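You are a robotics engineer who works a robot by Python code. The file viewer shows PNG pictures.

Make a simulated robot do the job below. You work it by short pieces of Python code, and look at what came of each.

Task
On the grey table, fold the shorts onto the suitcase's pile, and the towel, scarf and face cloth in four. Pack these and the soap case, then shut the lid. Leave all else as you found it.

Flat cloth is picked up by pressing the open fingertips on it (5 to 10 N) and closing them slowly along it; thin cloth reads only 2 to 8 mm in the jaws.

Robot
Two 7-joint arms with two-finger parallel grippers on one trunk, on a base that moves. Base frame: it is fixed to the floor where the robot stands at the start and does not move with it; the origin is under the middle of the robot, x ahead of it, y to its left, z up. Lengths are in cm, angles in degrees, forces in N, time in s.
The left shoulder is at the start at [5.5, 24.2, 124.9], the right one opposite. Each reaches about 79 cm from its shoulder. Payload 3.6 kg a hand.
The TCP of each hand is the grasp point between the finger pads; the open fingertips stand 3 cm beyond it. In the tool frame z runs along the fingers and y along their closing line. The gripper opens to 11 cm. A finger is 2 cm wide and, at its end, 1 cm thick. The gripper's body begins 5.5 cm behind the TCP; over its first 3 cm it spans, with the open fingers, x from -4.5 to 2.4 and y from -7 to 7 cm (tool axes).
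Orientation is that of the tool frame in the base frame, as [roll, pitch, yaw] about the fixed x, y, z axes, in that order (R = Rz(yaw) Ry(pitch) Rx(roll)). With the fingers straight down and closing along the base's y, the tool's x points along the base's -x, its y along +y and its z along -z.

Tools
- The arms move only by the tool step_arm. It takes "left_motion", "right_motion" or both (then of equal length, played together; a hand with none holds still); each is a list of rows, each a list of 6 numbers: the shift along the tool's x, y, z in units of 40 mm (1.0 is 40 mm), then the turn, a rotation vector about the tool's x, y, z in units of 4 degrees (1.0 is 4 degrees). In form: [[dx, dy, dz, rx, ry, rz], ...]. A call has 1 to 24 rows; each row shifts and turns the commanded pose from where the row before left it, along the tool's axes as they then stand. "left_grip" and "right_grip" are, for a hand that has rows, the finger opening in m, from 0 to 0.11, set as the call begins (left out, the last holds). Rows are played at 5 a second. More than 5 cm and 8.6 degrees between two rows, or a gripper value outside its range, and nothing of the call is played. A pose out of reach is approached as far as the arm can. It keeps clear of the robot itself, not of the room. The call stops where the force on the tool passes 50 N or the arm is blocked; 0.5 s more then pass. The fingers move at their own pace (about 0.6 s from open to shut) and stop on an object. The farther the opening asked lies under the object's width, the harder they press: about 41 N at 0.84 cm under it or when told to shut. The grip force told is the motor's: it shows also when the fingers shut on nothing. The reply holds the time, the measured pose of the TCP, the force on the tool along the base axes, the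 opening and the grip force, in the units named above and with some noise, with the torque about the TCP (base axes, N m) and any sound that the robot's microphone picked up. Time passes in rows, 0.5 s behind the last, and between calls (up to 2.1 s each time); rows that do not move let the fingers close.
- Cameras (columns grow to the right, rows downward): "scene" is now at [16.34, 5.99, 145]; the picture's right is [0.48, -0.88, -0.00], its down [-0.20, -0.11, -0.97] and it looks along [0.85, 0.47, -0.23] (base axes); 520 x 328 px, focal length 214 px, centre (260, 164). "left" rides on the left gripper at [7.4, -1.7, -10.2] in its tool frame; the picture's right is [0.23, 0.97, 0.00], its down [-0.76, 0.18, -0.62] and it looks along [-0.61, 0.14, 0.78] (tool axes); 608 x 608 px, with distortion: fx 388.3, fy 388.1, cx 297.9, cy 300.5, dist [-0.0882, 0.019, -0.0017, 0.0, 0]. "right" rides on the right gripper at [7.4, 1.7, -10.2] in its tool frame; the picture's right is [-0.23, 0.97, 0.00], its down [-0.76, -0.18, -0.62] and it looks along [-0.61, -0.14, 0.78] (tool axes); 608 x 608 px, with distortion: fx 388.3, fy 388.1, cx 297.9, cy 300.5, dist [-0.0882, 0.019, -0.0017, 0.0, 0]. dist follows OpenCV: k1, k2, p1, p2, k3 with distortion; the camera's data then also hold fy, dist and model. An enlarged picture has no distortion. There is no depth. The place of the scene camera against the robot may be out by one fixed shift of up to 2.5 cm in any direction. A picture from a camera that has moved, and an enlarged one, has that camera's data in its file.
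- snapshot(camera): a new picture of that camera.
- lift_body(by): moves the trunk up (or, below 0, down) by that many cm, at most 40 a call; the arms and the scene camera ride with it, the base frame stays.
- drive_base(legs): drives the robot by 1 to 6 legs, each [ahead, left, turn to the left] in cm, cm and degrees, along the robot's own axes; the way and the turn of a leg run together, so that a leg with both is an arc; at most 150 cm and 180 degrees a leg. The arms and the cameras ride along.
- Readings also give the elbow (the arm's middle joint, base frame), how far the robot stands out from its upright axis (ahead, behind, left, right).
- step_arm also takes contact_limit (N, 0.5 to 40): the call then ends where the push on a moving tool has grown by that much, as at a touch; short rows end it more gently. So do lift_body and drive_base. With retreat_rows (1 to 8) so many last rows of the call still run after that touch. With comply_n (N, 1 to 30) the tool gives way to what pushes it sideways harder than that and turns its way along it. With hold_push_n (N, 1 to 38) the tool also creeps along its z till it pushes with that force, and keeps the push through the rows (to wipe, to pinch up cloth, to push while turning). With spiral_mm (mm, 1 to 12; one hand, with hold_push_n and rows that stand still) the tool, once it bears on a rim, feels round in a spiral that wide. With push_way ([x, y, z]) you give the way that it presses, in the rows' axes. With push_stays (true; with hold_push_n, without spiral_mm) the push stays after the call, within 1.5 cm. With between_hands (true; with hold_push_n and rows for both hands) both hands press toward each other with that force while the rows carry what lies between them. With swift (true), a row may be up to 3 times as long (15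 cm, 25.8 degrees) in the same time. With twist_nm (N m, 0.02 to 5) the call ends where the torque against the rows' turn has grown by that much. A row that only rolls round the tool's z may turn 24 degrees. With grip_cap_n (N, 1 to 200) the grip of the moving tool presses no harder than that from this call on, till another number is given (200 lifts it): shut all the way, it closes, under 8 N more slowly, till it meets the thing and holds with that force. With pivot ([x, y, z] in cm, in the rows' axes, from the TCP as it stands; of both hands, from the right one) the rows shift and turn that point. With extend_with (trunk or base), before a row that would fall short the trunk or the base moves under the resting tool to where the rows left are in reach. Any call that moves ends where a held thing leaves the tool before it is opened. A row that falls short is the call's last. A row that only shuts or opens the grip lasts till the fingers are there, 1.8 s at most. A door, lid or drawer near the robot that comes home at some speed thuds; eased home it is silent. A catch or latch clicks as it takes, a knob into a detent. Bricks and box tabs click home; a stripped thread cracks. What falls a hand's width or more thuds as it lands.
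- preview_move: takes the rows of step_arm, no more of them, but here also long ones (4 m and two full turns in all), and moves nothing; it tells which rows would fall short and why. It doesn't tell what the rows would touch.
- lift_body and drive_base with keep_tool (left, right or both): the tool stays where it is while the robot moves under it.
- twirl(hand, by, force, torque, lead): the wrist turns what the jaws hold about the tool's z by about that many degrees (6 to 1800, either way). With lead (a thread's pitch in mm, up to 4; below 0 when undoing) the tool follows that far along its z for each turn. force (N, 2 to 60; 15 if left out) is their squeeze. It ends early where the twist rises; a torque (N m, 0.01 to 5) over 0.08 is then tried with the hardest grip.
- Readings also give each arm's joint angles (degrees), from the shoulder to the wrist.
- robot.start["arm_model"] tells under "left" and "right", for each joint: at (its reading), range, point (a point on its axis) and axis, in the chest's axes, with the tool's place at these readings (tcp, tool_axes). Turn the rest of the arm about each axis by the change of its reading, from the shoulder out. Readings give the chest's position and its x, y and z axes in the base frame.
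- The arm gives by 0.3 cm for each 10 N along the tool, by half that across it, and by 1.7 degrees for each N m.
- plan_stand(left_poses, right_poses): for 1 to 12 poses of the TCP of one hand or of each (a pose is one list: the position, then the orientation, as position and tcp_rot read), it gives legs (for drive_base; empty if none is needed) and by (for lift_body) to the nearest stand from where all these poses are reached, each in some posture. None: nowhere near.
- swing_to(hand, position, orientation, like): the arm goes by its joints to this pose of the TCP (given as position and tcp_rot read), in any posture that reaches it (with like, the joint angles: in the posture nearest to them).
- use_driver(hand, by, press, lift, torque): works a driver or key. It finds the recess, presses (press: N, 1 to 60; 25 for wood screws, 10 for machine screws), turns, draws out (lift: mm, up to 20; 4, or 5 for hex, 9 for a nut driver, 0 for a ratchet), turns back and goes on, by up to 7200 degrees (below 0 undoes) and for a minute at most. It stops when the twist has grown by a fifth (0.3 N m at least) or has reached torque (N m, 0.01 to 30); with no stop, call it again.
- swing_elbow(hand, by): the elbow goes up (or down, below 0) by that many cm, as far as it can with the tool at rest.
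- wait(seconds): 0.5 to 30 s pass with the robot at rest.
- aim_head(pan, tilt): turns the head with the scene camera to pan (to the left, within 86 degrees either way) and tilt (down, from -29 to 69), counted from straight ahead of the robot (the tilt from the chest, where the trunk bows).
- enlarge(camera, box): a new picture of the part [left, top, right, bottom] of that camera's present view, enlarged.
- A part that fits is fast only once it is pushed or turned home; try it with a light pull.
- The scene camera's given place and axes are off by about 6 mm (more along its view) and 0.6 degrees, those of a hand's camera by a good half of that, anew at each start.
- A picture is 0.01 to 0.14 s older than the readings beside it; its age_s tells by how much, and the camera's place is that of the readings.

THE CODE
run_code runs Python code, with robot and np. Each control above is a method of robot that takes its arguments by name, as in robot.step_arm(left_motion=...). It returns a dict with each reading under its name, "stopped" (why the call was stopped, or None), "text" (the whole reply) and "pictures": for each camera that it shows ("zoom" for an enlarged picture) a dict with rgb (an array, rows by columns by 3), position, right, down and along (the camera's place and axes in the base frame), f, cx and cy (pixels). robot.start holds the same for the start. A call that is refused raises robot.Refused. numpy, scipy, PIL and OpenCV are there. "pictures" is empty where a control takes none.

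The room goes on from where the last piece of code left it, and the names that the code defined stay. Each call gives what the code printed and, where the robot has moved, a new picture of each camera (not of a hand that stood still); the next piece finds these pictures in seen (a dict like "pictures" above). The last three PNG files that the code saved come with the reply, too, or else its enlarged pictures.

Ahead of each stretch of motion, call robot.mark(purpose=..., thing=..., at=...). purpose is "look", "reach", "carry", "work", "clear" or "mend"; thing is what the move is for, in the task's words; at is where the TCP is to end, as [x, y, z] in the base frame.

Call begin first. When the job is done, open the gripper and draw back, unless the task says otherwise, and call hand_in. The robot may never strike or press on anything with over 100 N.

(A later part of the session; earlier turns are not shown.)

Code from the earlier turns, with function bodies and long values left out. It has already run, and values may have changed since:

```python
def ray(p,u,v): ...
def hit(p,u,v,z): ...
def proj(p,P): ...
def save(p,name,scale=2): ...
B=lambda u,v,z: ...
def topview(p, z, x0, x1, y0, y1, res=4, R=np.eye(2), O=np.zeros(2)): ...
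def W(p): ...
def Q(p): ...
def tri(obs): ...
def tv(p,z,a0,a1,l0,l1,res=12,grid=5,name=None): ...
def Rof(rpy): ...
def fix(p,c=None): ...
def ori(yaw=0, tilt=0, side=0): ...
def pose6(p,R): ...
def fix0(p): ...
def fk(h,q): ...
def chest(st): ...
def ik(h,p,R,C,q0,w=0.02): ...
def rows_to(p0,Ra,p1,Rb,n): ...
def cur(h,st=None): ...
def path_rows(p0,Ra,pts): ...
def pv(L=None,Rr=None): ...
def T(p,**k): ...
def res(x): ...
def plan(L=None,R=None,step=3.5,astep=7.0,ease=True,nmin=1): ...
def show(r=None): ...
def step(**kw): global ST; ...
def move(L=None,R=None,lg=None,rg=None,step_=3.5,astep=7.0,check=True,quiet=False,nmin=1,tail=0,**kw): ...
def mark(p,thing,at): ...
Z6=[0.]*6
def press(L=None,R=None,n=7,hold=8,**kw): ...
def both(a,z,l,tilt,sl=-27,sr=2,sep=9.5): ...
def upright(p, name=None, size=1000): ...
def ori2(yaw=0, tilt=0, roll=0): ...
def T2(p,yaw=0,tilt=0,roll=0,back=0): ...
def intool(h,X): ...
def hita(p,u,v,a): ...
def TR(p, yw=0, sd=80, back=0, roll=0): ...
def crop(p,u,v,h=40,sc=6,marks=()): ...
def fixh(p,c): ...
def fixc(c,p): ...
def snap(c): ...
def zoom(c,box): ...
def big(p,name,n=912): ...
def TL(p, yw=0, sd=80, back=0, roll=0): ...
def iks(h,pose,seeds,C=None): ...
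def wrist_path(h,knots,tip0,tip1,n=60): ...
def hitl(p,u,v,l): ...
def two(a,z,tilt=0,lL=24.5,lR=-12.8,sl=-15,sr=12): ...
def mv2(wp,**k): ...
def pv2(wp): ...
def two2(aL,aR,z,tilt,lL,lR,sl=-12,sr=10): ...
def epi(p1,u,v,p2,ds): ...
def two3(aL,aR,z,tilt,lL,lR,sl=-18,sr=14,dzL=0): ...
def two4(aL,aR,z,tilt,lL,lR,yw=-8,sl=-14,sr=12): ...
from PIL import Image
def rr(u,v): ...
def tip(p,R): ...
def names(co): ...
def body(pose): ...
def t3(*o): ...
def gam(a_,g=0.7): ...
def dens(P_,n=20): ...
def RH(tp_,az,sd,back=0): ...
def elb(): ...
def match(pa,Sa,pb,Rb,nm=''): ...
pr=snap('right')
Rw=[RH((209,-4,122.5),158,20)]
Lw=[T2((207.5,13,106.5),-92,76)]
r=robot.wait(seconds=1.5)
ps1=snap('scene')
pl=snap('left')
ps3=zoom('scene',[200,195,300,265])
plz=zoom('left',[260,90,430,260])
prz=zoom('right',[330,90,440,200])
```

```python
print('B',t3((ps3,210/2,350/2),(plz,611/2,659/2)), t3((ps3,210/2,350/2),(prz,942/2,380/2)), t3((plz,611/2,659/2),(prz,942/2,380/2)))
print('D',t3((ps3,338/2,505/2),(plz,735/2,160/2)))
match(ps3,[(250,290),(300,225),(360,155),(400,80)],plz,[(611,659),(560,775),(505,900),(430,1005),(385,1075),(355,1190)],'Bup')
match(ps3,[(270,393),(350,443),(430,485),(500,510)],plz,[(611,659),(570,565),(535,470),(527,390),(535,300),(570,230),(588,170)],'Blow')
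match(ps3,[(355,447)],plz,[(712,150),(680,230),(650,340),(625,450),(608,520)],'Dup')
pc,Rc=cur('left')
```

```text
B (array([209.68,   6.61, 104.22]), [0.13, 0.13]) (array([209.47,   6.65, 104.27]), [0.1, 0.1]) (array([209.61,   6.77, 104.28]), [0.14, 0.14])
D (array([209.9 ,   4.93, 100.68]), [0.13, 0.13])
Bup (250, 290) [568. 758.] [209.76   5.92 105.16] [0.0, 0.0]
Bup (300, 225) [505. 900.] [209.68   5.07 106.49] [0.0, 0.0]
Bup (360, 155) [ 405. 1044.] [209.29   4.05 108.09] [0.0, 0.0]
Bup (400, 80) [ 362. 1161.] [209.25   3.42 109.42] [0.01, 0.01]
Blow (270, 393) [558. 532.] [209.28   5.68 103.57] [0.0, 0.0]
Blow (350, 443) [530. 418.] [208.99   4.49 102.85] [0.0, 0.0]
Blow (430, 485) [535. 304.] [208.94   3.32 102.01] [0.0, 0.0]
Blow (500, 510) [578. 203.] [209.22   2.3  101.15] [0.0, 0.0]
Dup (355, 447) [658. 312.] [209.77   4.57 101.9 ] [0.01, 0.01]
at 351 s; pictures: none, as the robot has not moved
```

```python
tp=np.array([209.5,4.6,104.3])
Lw=[T2(tp,-93,71,0,4.5),T2(tp,-93,70)]
mark('reach','face cloth',Lw[-1][0])
r=move(L=Lw,step_=1.5,astep=4); elb()
ps3=zoom('scene',[180,185,300,265]); Image.fromarray(gam(ps3['rgb'])).resize((1040,656),Image.LANCZOS).save('z1.png')
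plz=zoom('left',[200,120,400,320]); Image.fromarray(gam(plz['rgb'])).resize((912,912),Image.LANCZOS).save('l1.png')
prz=zoom('right',[330,70,470,210]); Image.fromarray(gam(prz['rgb'],1)).resize((912,912),Image.LANCZOS).save('r1.png')
```

```text
left tip [209.45   4.59 104.38] z [-0.05 -0.94 -0.34] y [ 1.   -0.05 -0.  ] w 3.03 gf 0.1 F [-0.28 -0.06 -0.1 ] q [74.5, 43.0, -47.5, 113.2, 134.5, -67.1, -17.7]
right tip [209.2   -3.91 122.67] z [-0.3   0.15 -0.94] y [0.42 0.91 0.01] w 0.27 gf 41.6 F [ 0.27  0.78 -0.4 ] q [152.6, 6.8, -115.5, 50.4, -86.9, 153.9, -172.2]
["left joints allow a turn about the tool's z of: [210.0, -220.0]", 'stops so far: 1']
elbows [194.8  46.   99.3] [194.2 -23.1 132.2]
at 353 s; pictures: scene, left, z1.png, l1.png, r1.png
```

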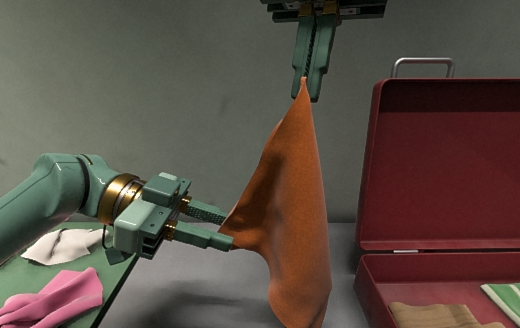

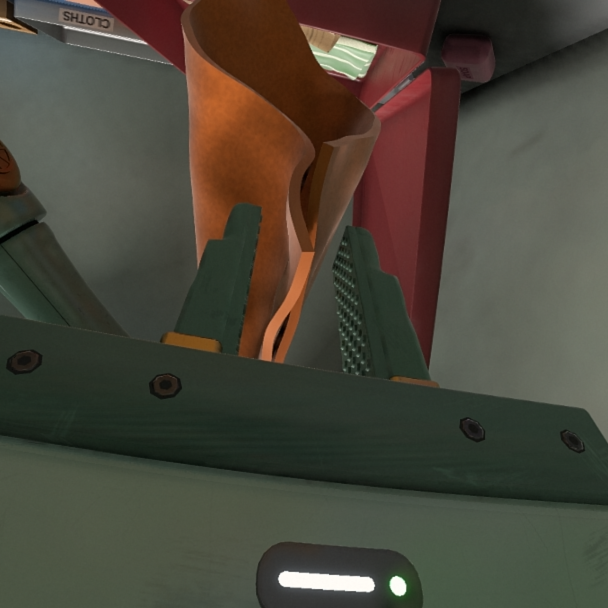

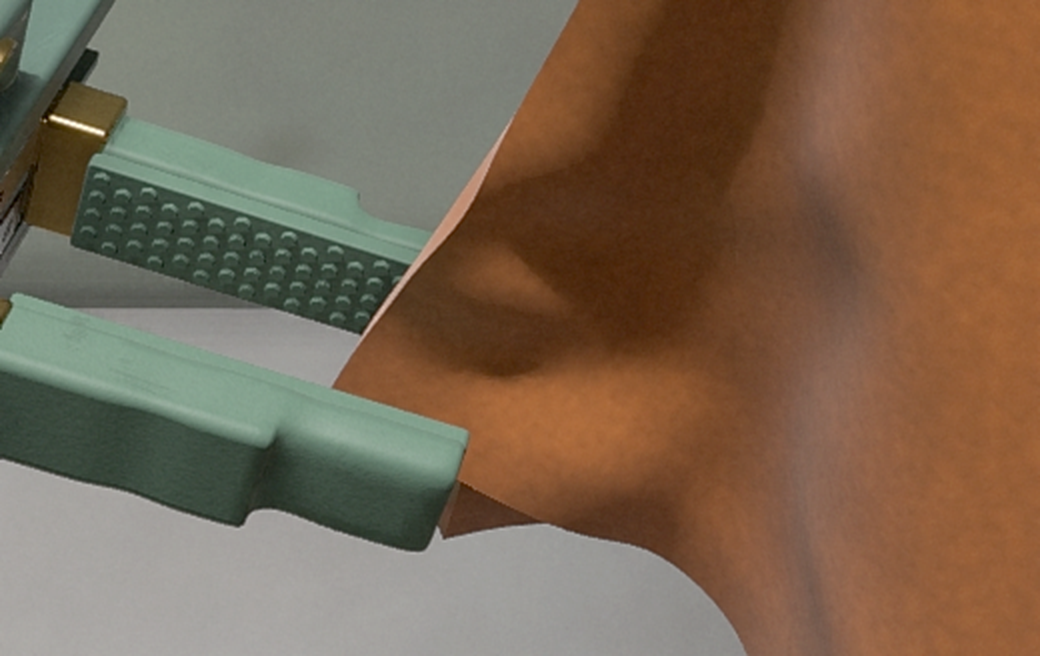

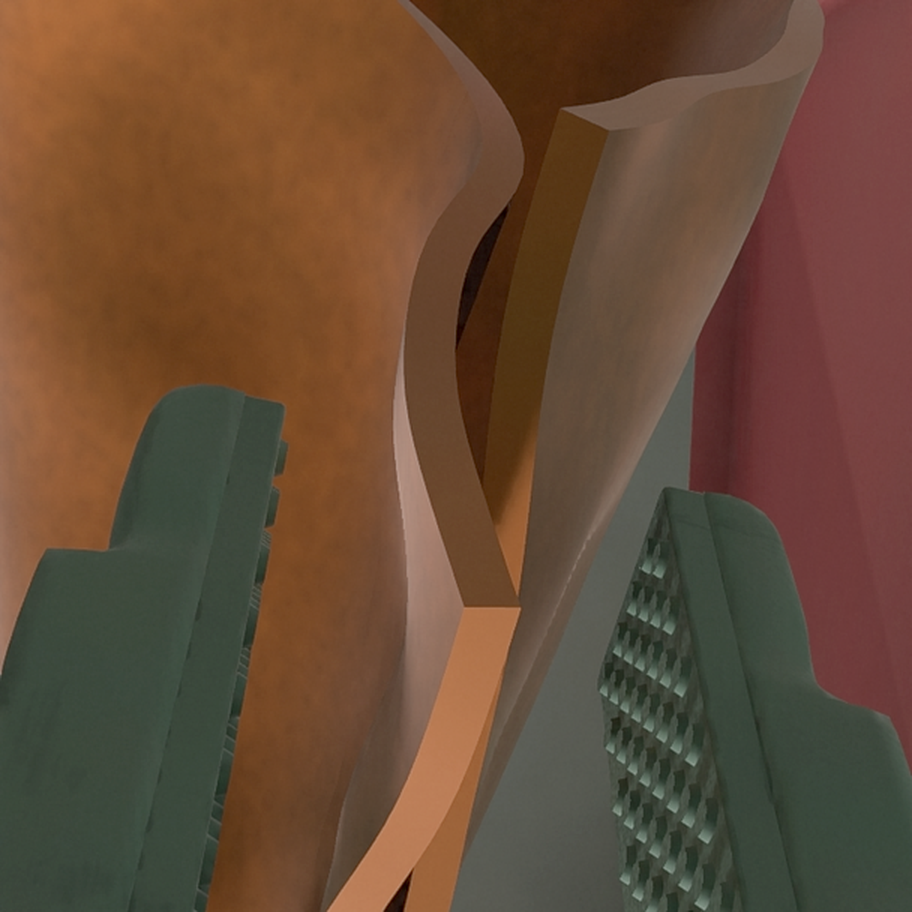

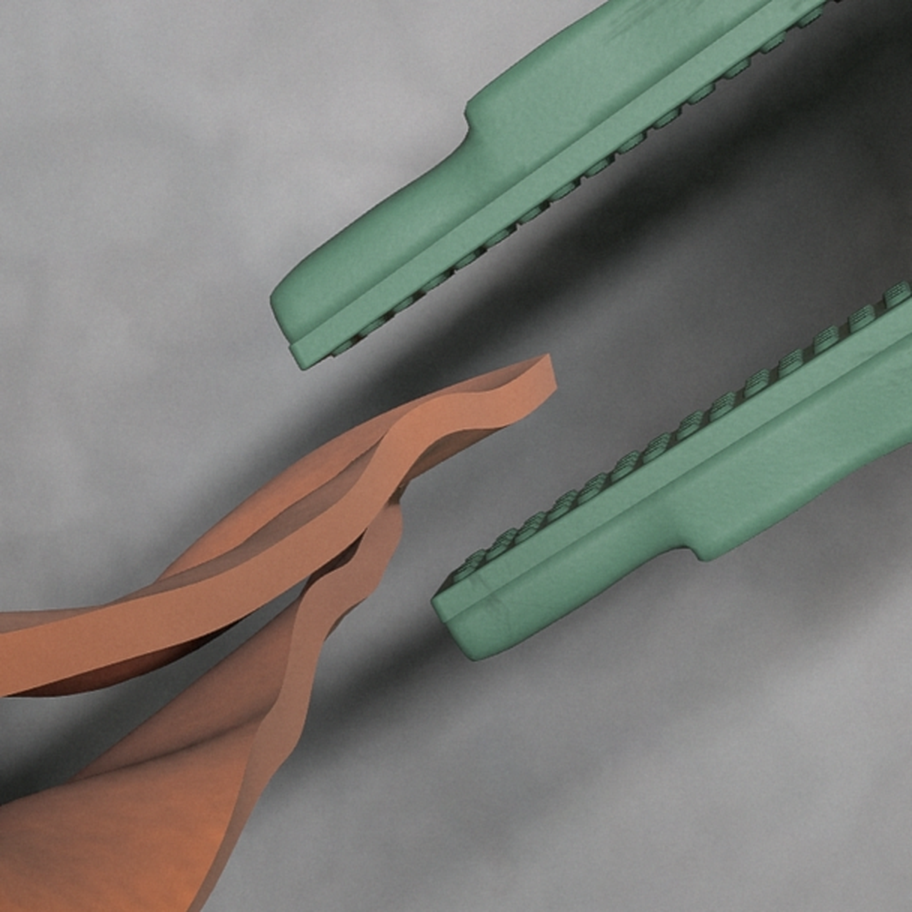

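```python
mark('work','face cloth',cur('left')[0])
r=step(left_motion=[Z6]*3,left_grip=0.0); show()
plz=zoom('left',[200,120,400,320]); Image.fromarray(gam(plz['rgb'])).resize((912,912),Image.LANCZOS).save('l1.png')
so4=zoom('left',[420,10,520,110])
```

```text
left tip [209.46   4.58 104.38] z [-0.05 -0.94 -0.34] y [ 1.   -0.05  0.  ] w 0.41 gf 41.0 F [-0.19 -0.11 -0.1 ] q [74.4, 43.0, -47.4, 113.3, 134.2, -67.1, -17.8]
right tip [209.21  -3.92 122.66] z [-0.3   0.15 -0.94] y [0.42 0.91 0.01] w 0.27 gf 40.9 F [ 0.36  0.72 -0.3 ] q [152.6, 6.8, -115.5, 50.4, -86.9, 153.9, -172.2]
["left joints allow a turn about the tool's z of: [210.0, -220.0]", 'stops so far: 1']
at 355 s; pictures: scene, left, l1.png
```

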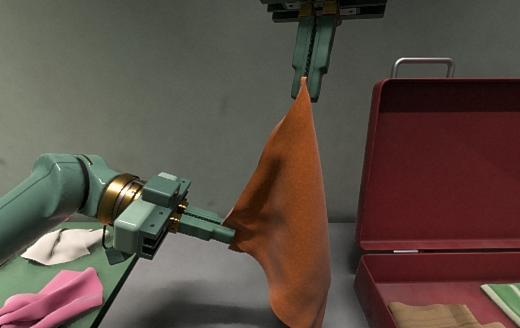

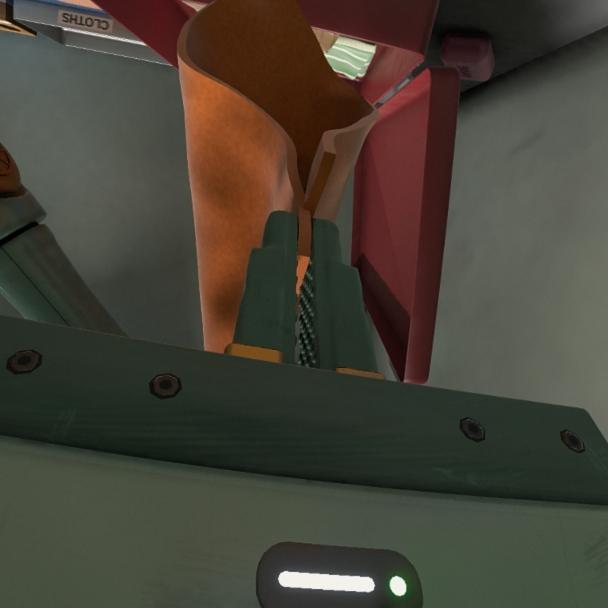

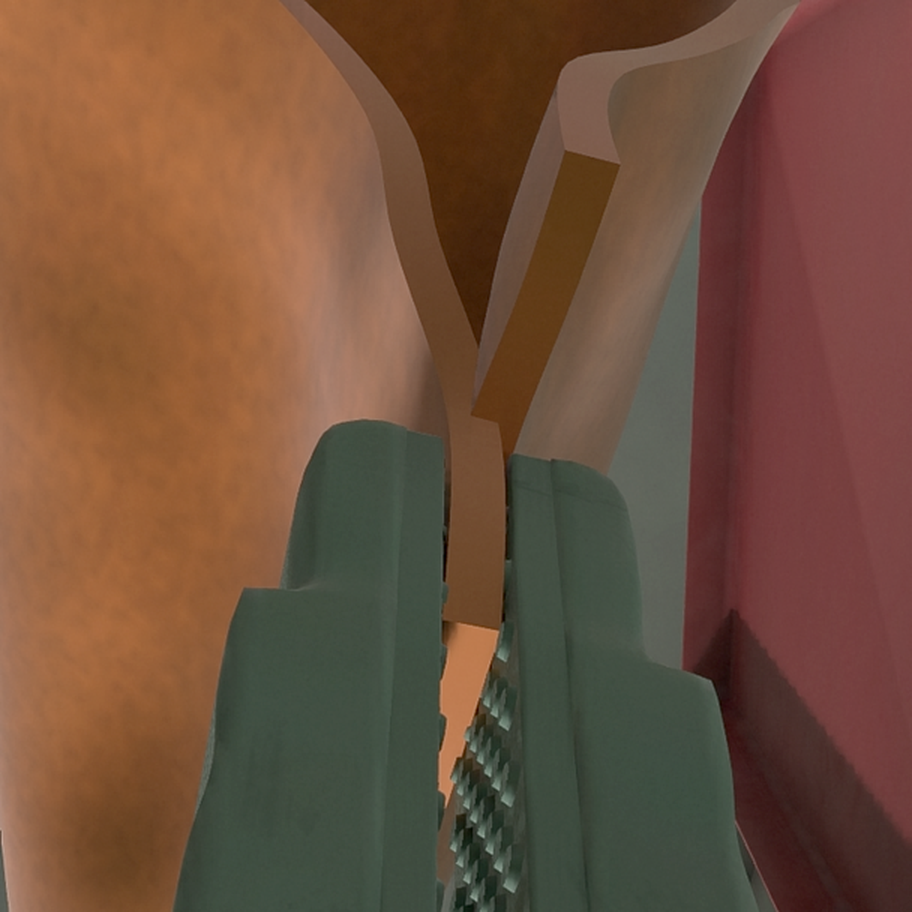

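```python
ps3=zoom('scene',[195,205,280,260]); Image.fromarray(gam(ps3['rgb'])).resize((1040,656),Image.LANCZOS).save('z1.png')
prz=zoom('right',[345,85,450,190]); Image.fromarray(gam(prz['rgb'],1)).resize((912,912),Image.LANCZOS).save('r1.png')
```

```text
at 355 s; pictures: z1.png, r1.png
```

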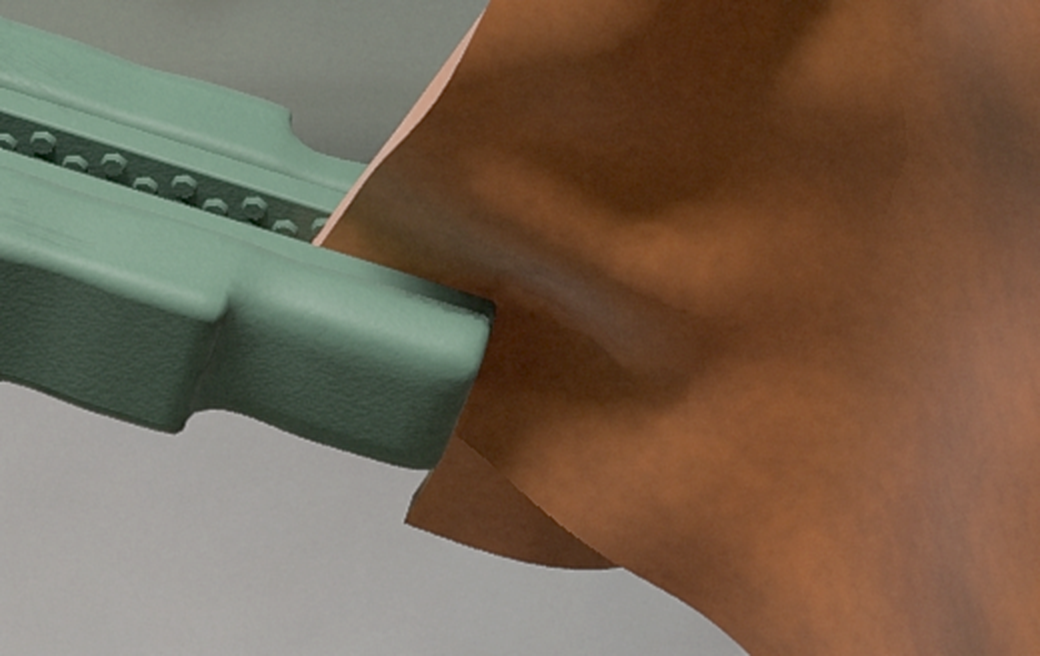

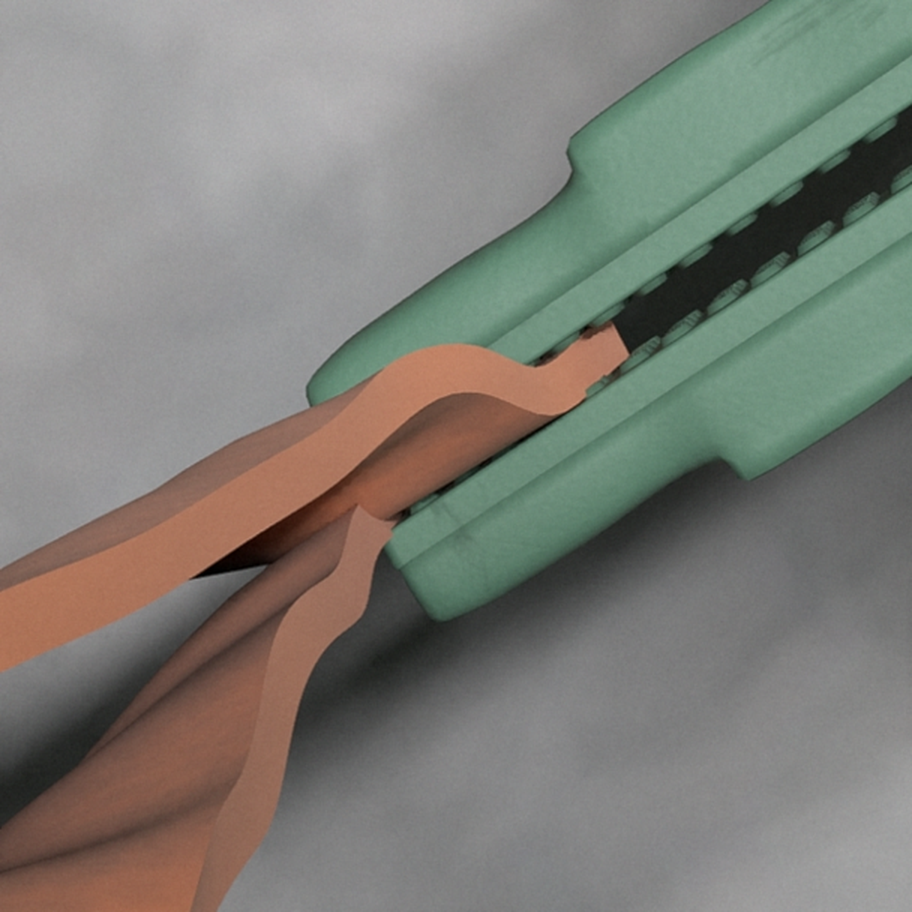

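```python
tp=np.array([209.5,5.2,104.45])
mark('mend','face cloth',T2(tp,-93,72)[0])
r=move(L=[T2(tp,-93,72)],lg=1.8,step_=0.3,quiet=True)
plz=zoom('left',[200,120,400,320]); Image.fromarray(gam(plz['rgb'])).resize((912,912),Image.LANCZOS).save('l1.png')
prz=zoom('right',[345,85,450,190]); Image.fromarray(gam(prz['rgb'],1)).resize((912,912),Image.LANCZOS).save('r1.png')
```

```text
at 357 s; pictures: scene, left, l1.png, r1.png
```

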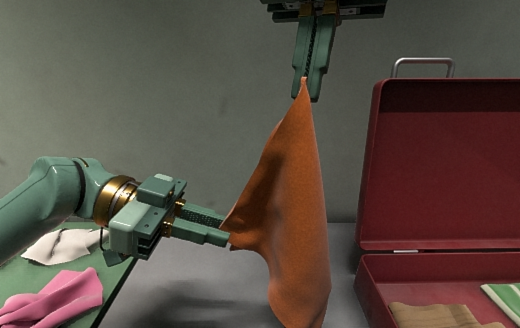

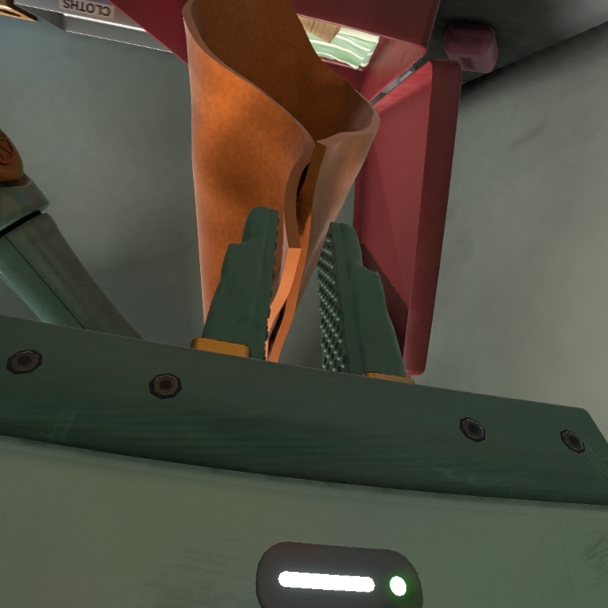

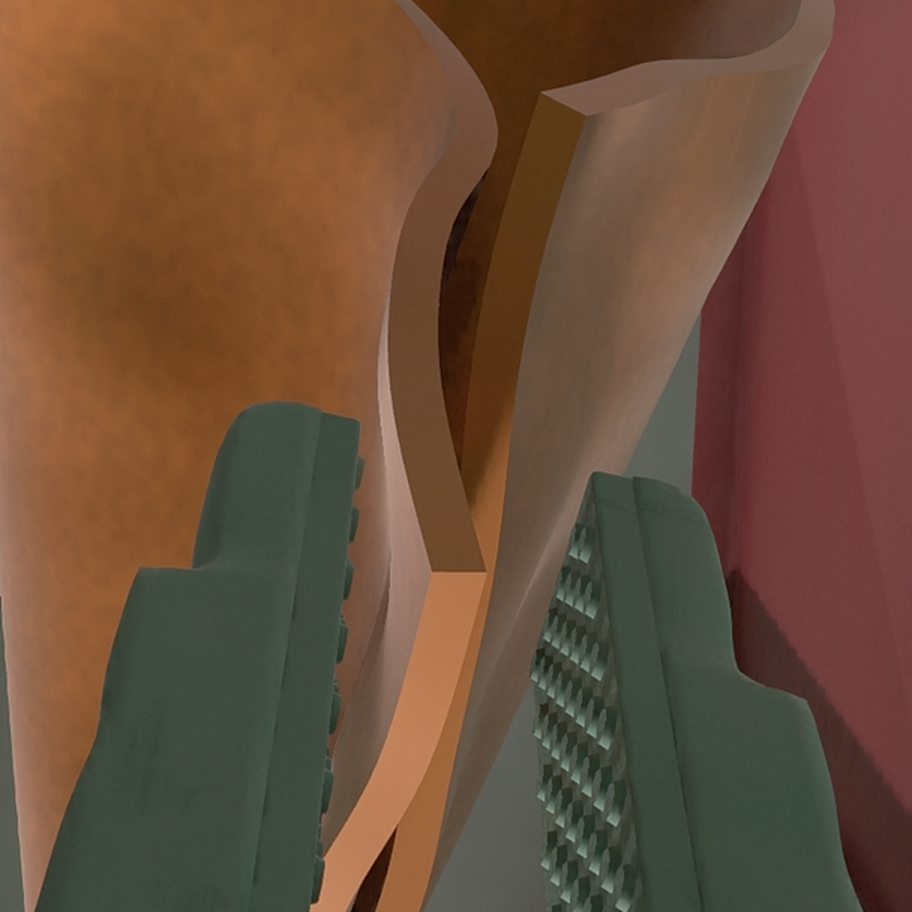

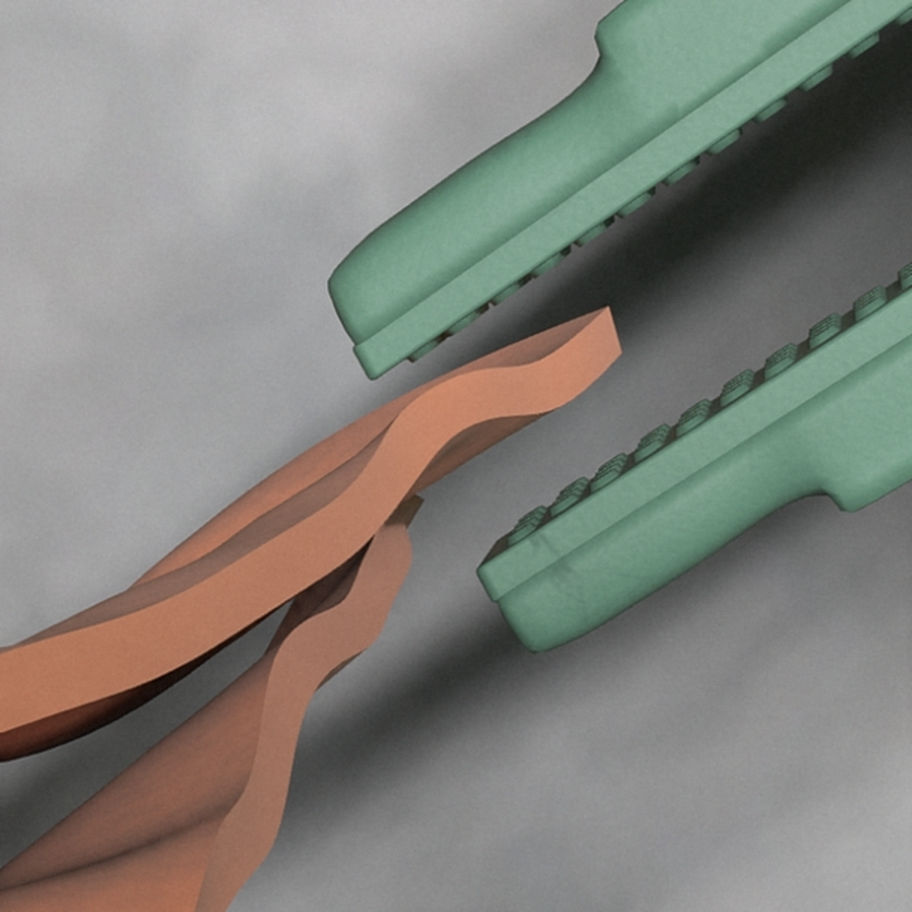

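```python
mark('work','face cloth',cur('left')[0])
r=step(left_motion=[Z6]*3,left_grip=0.0); show()
plz=zoom('left',[200,120,400,320]); Image.fromarray(gam(plz['rgb'])).resize((912,912),Image.LANCZOS).save('l1.png')
prz=zoom('right',[345,85,450,190]); Image.fromarray(gam(prz['rgb'],1)).resize((912,912),Image.LANCZOS).save('r1.png')
```

```text
left tip [209.5    5.16 104.41] z [-0.05 -0.95 -0.31] y [ 1.   -0.05 -0.  ] w 0.27 gf 41.5 F [-0.11 -0.17  0.  ] q [72.6, 43.8, -46.1, 113.2, 135.8, -66.7, -19.6]
right tip [209.2   -3.91 122.66] z [-0.3   0.15 -0.94] y [0.42 0.91 0.01] w 0.27 gf 41.2 F [ 0.27  0.78 -0.3 ] q [152.6, 6.8, -115.5, 50.4, -86.9, 153.8, -172.2]
["left joints allow a turn about the tool's z of: [210.0, -220.0]", 'stops so far: 1']
at 358 s; pictures: scene, left, l1.png, r1.png
```

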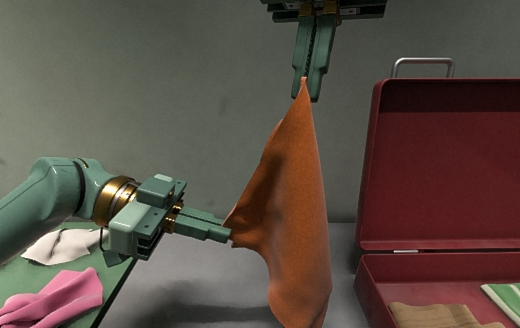

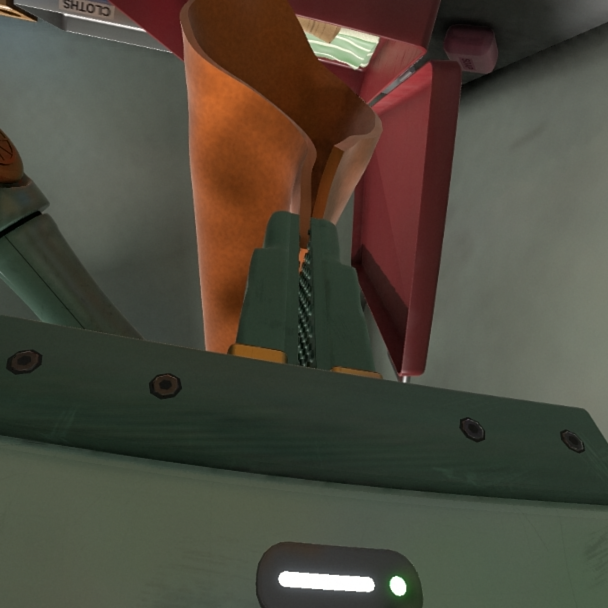

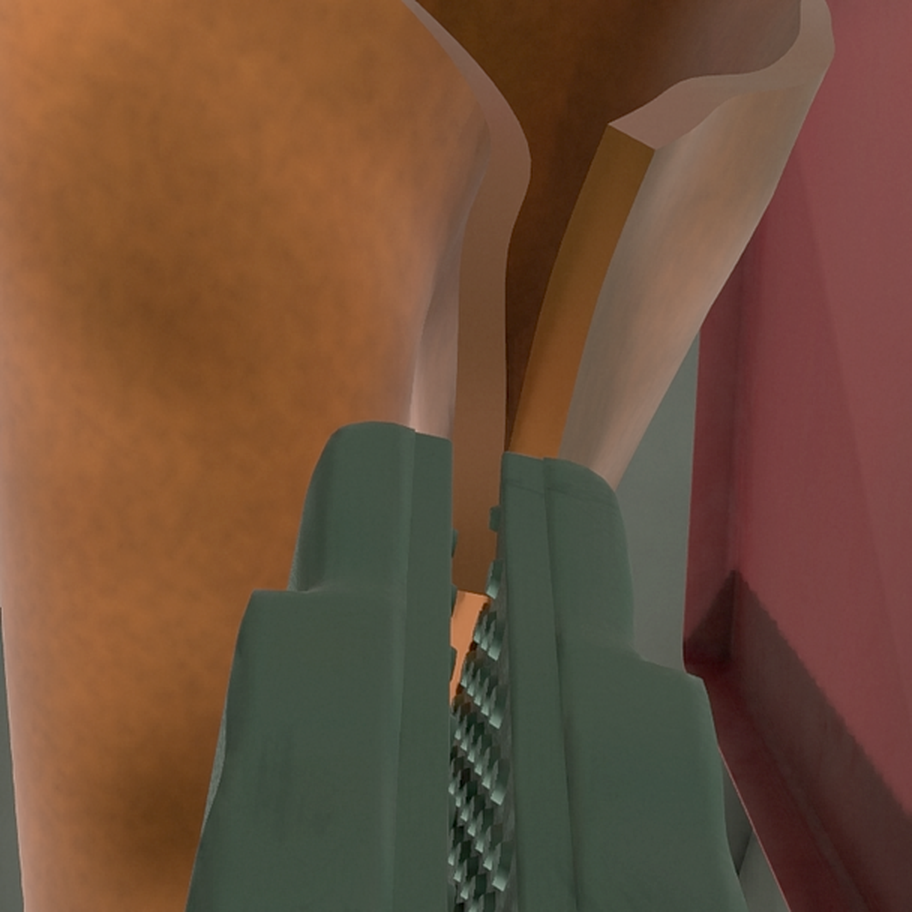

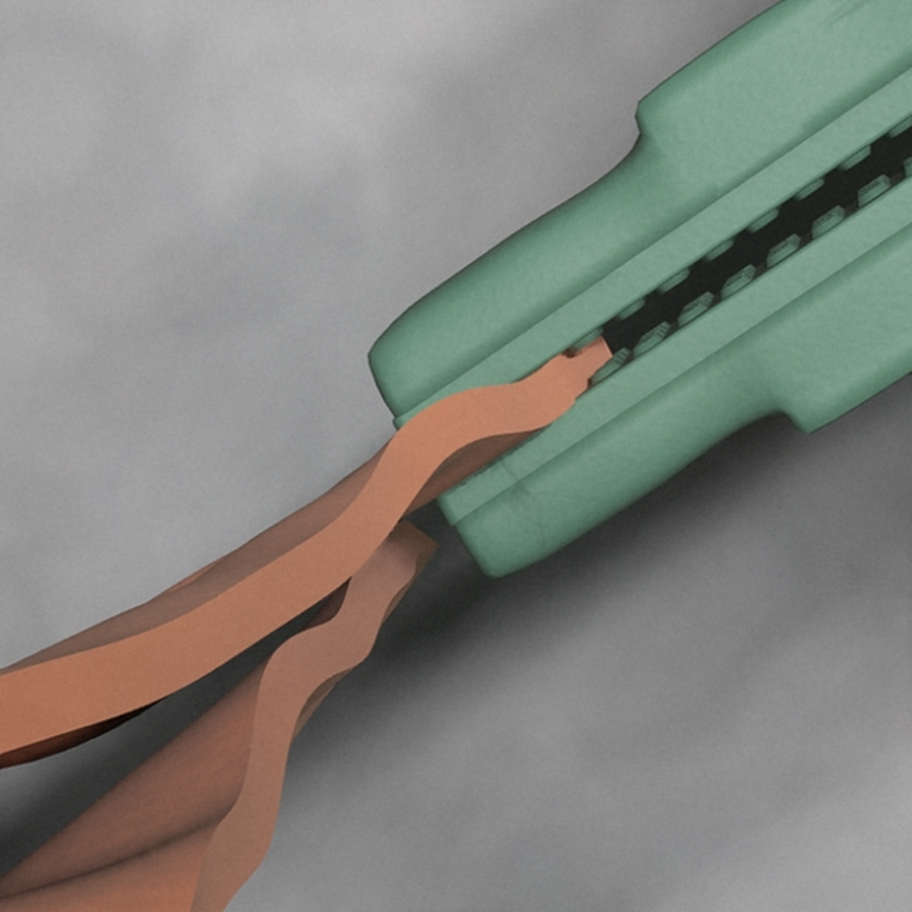

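```python
Lw=[T2((211.5,12.5,107),-91,45),T((214,18.5,110.9),yaw=-90,side=-16)]
Rw=[RH((211.5,-3.3,117),122,14),RH((214,-2.0,110),90,7)]
mark('work','face cloth',Rw[-1][0])
r=move(L=Lw,R=Rw,step_=1.5,astep=4.5); elb()
r=robot.aim_head(pan=0,tilt=38); ST=dict(r)
ps1=snap('scene'); save(ps1,'s0.png')
```

```text
left tip [214.02  18.51 110.92] z [ 0.   -0.27 -0.96] y [ 1. -0.  0.] w 0.27 gf 41.0 F [-0.14 -0.39 -0.1 ] q [123.2, 39.0, -75.9, 88.4, 161.3, -128.9, 14.3]
right tip [214.    -2.03 109.97] z [-0.    0.12 -0.99] y [ 1.  0. -0.] w 0.27 gf 41.5 F [ 0.41  0.81 -0.4 ] q [143.8, 15.8, -108.0, 78.8, -80.9, 105.4, -65.5]
["left joints allow a turn about the tool's z of: [200.0, -170.0]", "right joints allow a turn about the tool's z of: [250.0, -100.0]", 'stops so far: 1']
elbows [196.9  43.8 118.8] [196.8 -27.9 128.6]
at 364 s; pictures: scene, right, left, s0.png
```

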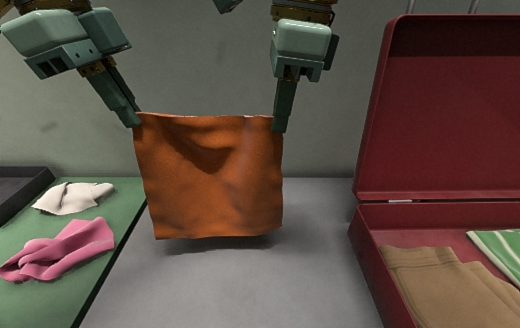

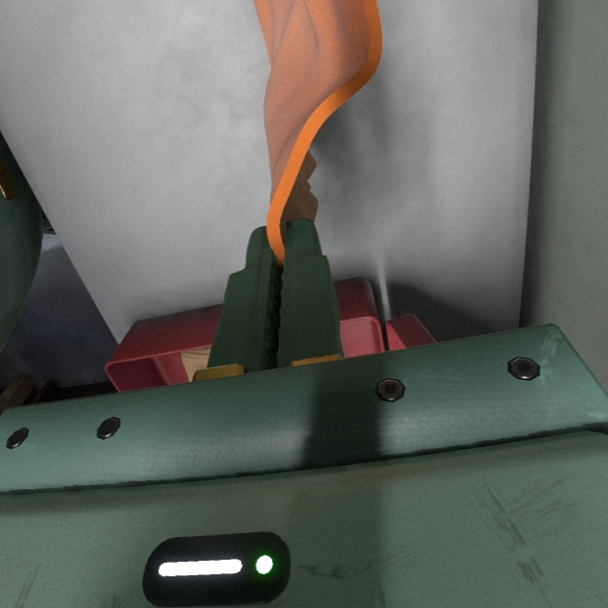

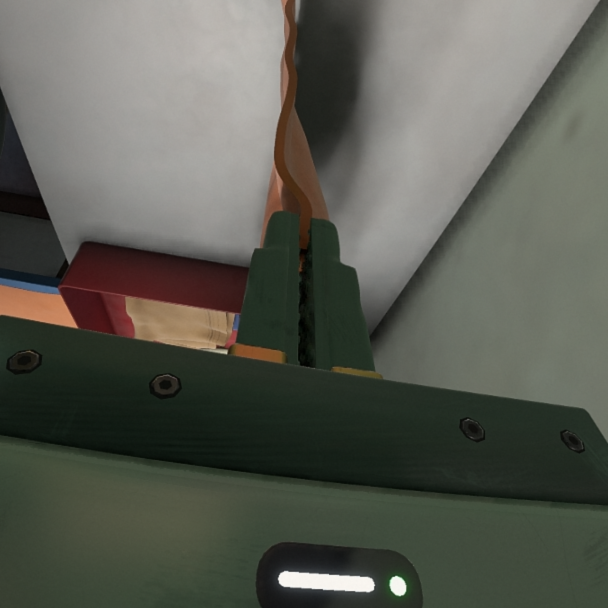

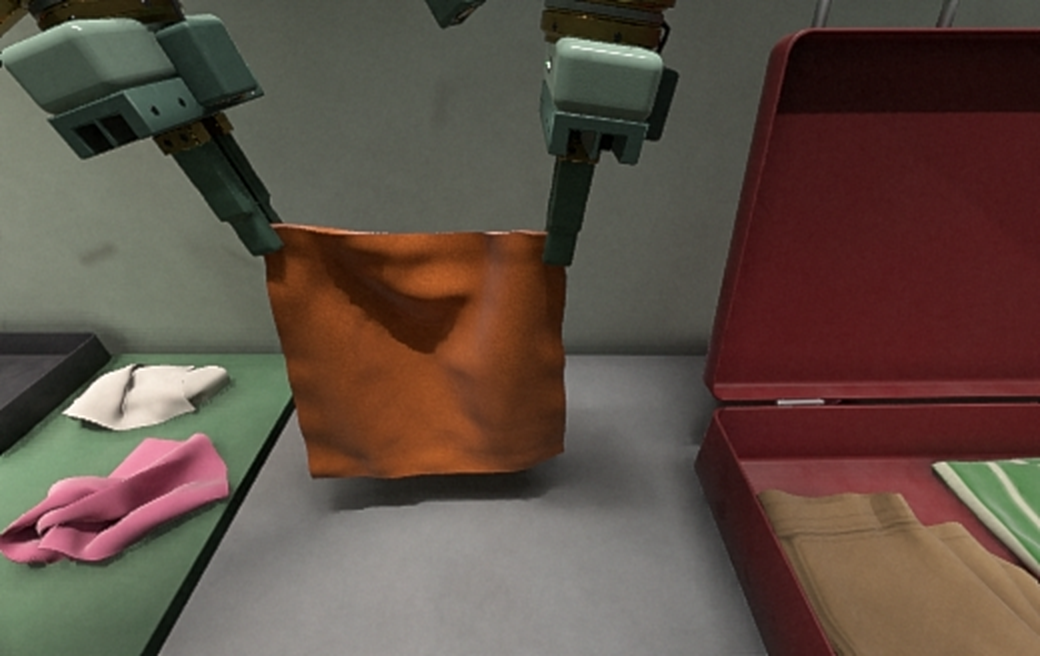

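```python
for nm,(u,v) in dict(bl=(311,478),br=(564,452),bm=(440,475),tl=(275,226),tr=(548,232)).items():
    print(nm,[np.round(hita(ps1,u/2,v/2,a_),1) for a_ in (212,214,216)])
pl=snap('left'); pr=snap('right')
print('br',t3((ps1,564/2,452/2),(pr,317,212)))
```

```text
bl [array([212. ,  22. ,  85.8]), array([214. ,  23.7,  82.8]), array([216. ,  25.3,  79.7])]
br [array([212. ,  -3.7,  90. ]), array([214. ,  -4. ,  87.3]), array([216. ,  -4.3,  84.6])]
bm [array([212. ,   8.7,  86.3]), array([214. ,   9.3,  83.3]), array([216. ,  10. ,  80.3])]
tl [array([212. ,  16. , 113.2]), array([214. ,  17.3, 112.3]), array([216. ,  18.5, 111.4])]
tr [array([212. ,  -1.3, 112.7]), array([214. ,  -1.5, 111.8]), array([216. ,  -1.6, 110.9])]
br (array([213.63,  -5.79,  89.15]), [2.1, 2.1])
at 364 s; pictures: none, as the robot has not moved
```

```python
def both(a_,z_,tl=0,lL=19.5,lR=-2.6,aR=None):
    return T((a_,lL,z_+0.9),yaw=-90,side=-16,tilt=tl),T((a_ if aR is None else aR,lR,z_),yaw=-90,side=5,tilt=tl)
K=[both(217.5,106),both(217.8,103.0),both(215.5,101.4,4),both(211,99.3,8),both(206,96.3,8),both(202,93.0,3)]
mark('work','face cloth',K[-1][1][0])
r=move(L=[k[0] for k in K],R=[k[1] for k in K],step_=1.2,astep=4); elb()
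ps1=snap('scene'); save(ps1,'s0.png')
pl=snap('left'); pr=snap('right')
```

```text
left tip [201.98  19.47  93.91] z [ 0.05 -0.27 -0.96] y [1.   0.01 0.05] w 0.27 gf 40.7 F [ 0.08 -0.42  0.1 ] q [98.2, 59.6, -70.9, 134.4, 132.0, -104.1, 18.2]
right tip [202.01  -2.68  92.98] z [ 0.05  0.08 -1.  ] y [ 1.   -0.01  0.05] w 0.27 gf 41.1 F [0.47 0.89 0.2 ] q [135.0, 23.5, -110.2, 123.7, -94.0, 76.8, -18.7]
["left joints allow a turn about the tool's z of: [230.0, -190.0]", "right joints allow a turn about the tool's z of: [190.0, -150.0]", 'stops so far: 1']
elbows [190.8  51.9 108.6] [198.6 -31.9 123.9]
at 369 s; pictures: scene, right, left, s0.png
```

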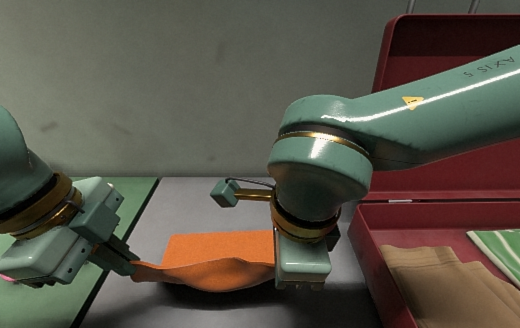

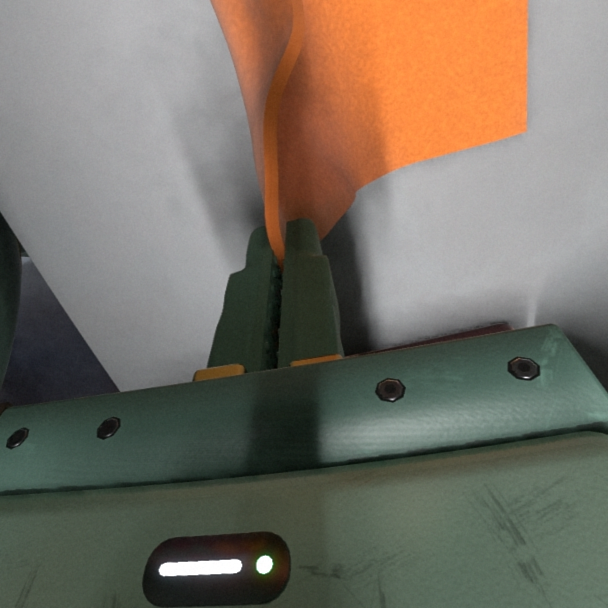

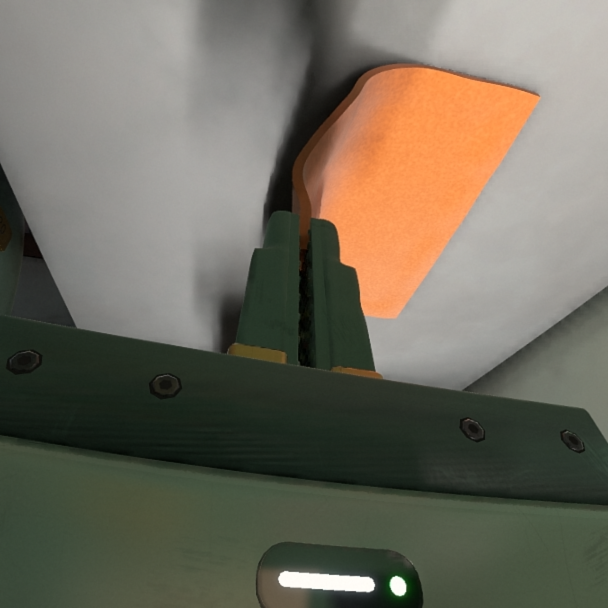

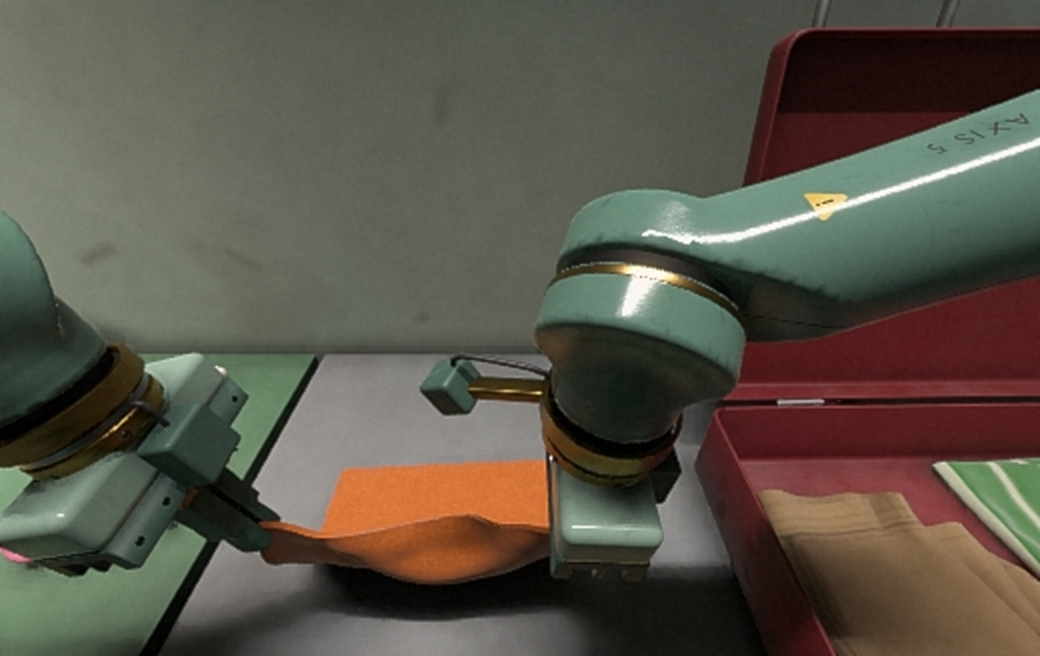

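```python
print('FL left cam',Q(hit(pl,541,96,80.25)),' scene',Q(hit(ps1,343/2,469/2,80.3)))
print('FR left cam',Q(hit(pl,397,319,80.25)),' right cam',Q(hit(pr,527.5,131,80.25)))
print('left edge',Q(hit(pl,470,76,80.1)),Q(hit(pl,420,66,80.1)),'right edge',Q(hit(pr,450,152,80.25)),Q(hit(pr,400,167,80.25)))
plz=zoom('left',[240,160,370,290]); Image.fromarray(gam(plz['rgb'])).resize((912,912),Image.LANCZOS).save('l1.png')
prz=zoom('right',[215,170,345,300]); Image.fromarray(gam(prz['rgb'],0.8)).resize((912,912),Image.LANCZOS).save('r1.png')
```

```text
FL left cam [216.87  22.35  80.25]  scene [216.82  21.67  80.3 ]
FR left cam [218.97  -3.7   80.25]  right cam [218.23  -4.13  80.25]
left edge [211.9   22.15  80.1 ] [208.7   21.88  80.1 ] right edge [212.89  -4.38  80.25] [209.43  -4.63  80.25]
at 369 s; pictures: l1.png, r1.png
```

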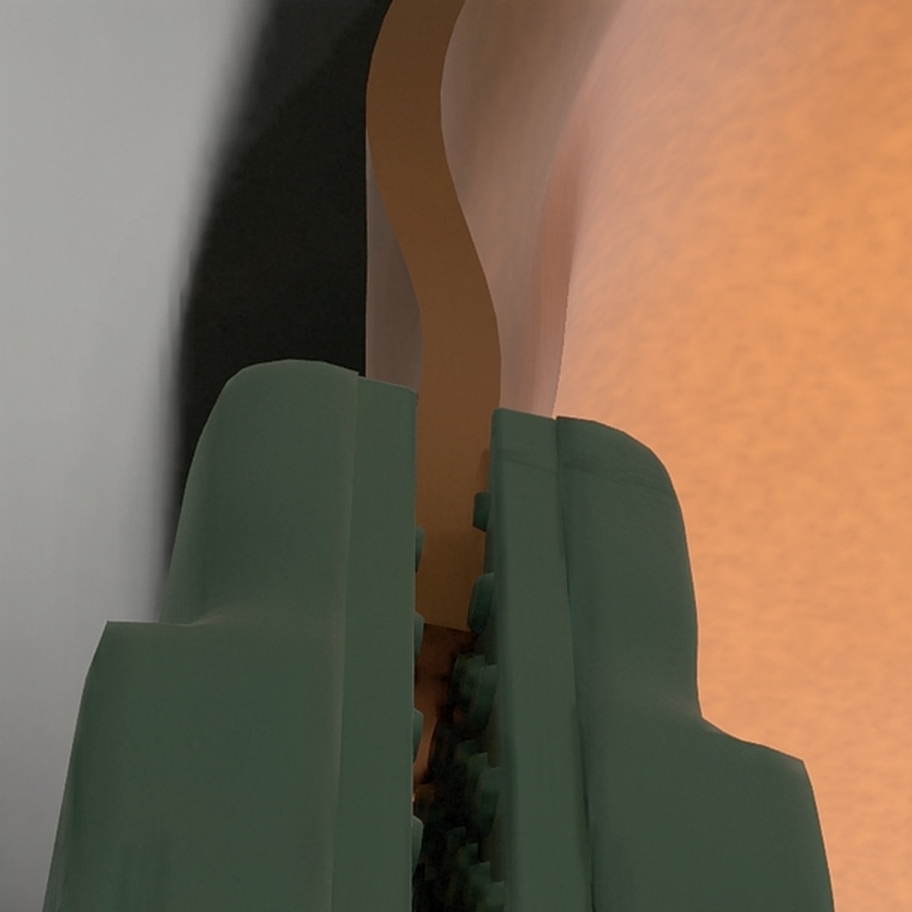

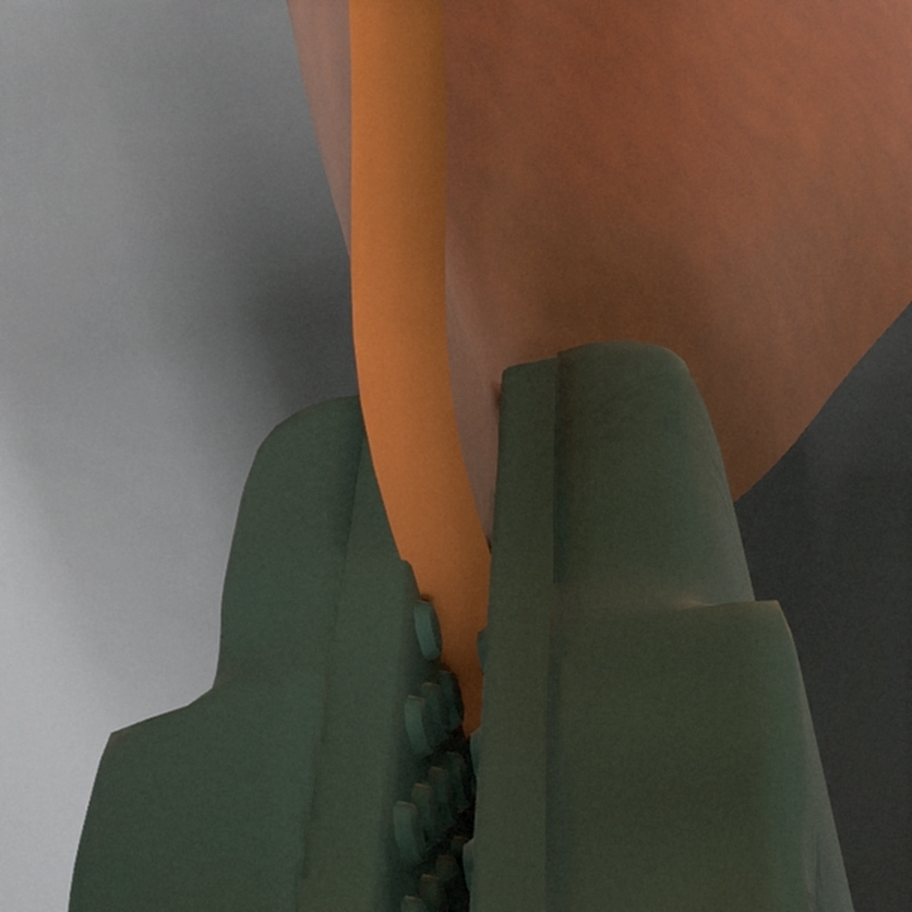

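```python
def b2(aL,aR,z_,tl,lL,lR,dz=0.5):
    return T((aL,lL,z_+dz),yaw=-88,side=-16,tilt=tl),T((aR,lR,z_),yaw=-88,side=6,tilt=tl)
K=[b2(205.3,205.9,91.2,-6,20.1,-3.0,0.8),b2(209.6,210.4,88.4,-18,20.5,-2.9),b2(213.2,214.0,85.2,-28,20.7,-2.8),b2(215.2,216.0,82.5,-32,20.8,-2.8,0.1)]
mark('work','face cloth',K[-1][1][0])
r=move(L=[k[0] for k in K],R=[k[1] for k in K],step_=1.2,astep=4); elb()
ps1=snap('scene'); save(ps1,'s0.png')
pl=snap('left'); pr=snap('right'); save(pl,'l0.png'); save(pr,'r0.png')
```

```text
left tip [215.29  20.78  82.56] z [-0.53 -0.24 -0.81] y [ 0.85 -0.11 -0.52] w 0.27 gf 41.2 F [-0.33 -0.5   0.  ] q [91.8, 28.2, -84.4, 59.9, 158.7, -131.6, -10.5]
right tip [216.06  -2.71  82.56] z [-0.53  0.09 -0.84] y [ 0.85  0.09 -0.52] w 0.27 gf 41.0 F [0.3 1.  0.1] q [106.4, -0.6, -122.8, 41.4, -78.1, 115.8, -98.6]
["left joints allow a turn about the tool's z of: [190.0, -190.0]", "right joints allow a turn about the tool's z of: [270.0, -70.0]", 'stops so far: 1']
elbows [200.9  38.5 103.7] [203.9 -19.2 109.3]
at 373 s; pictures: scene, right, left, s0.png, l0.png, r0.png
```

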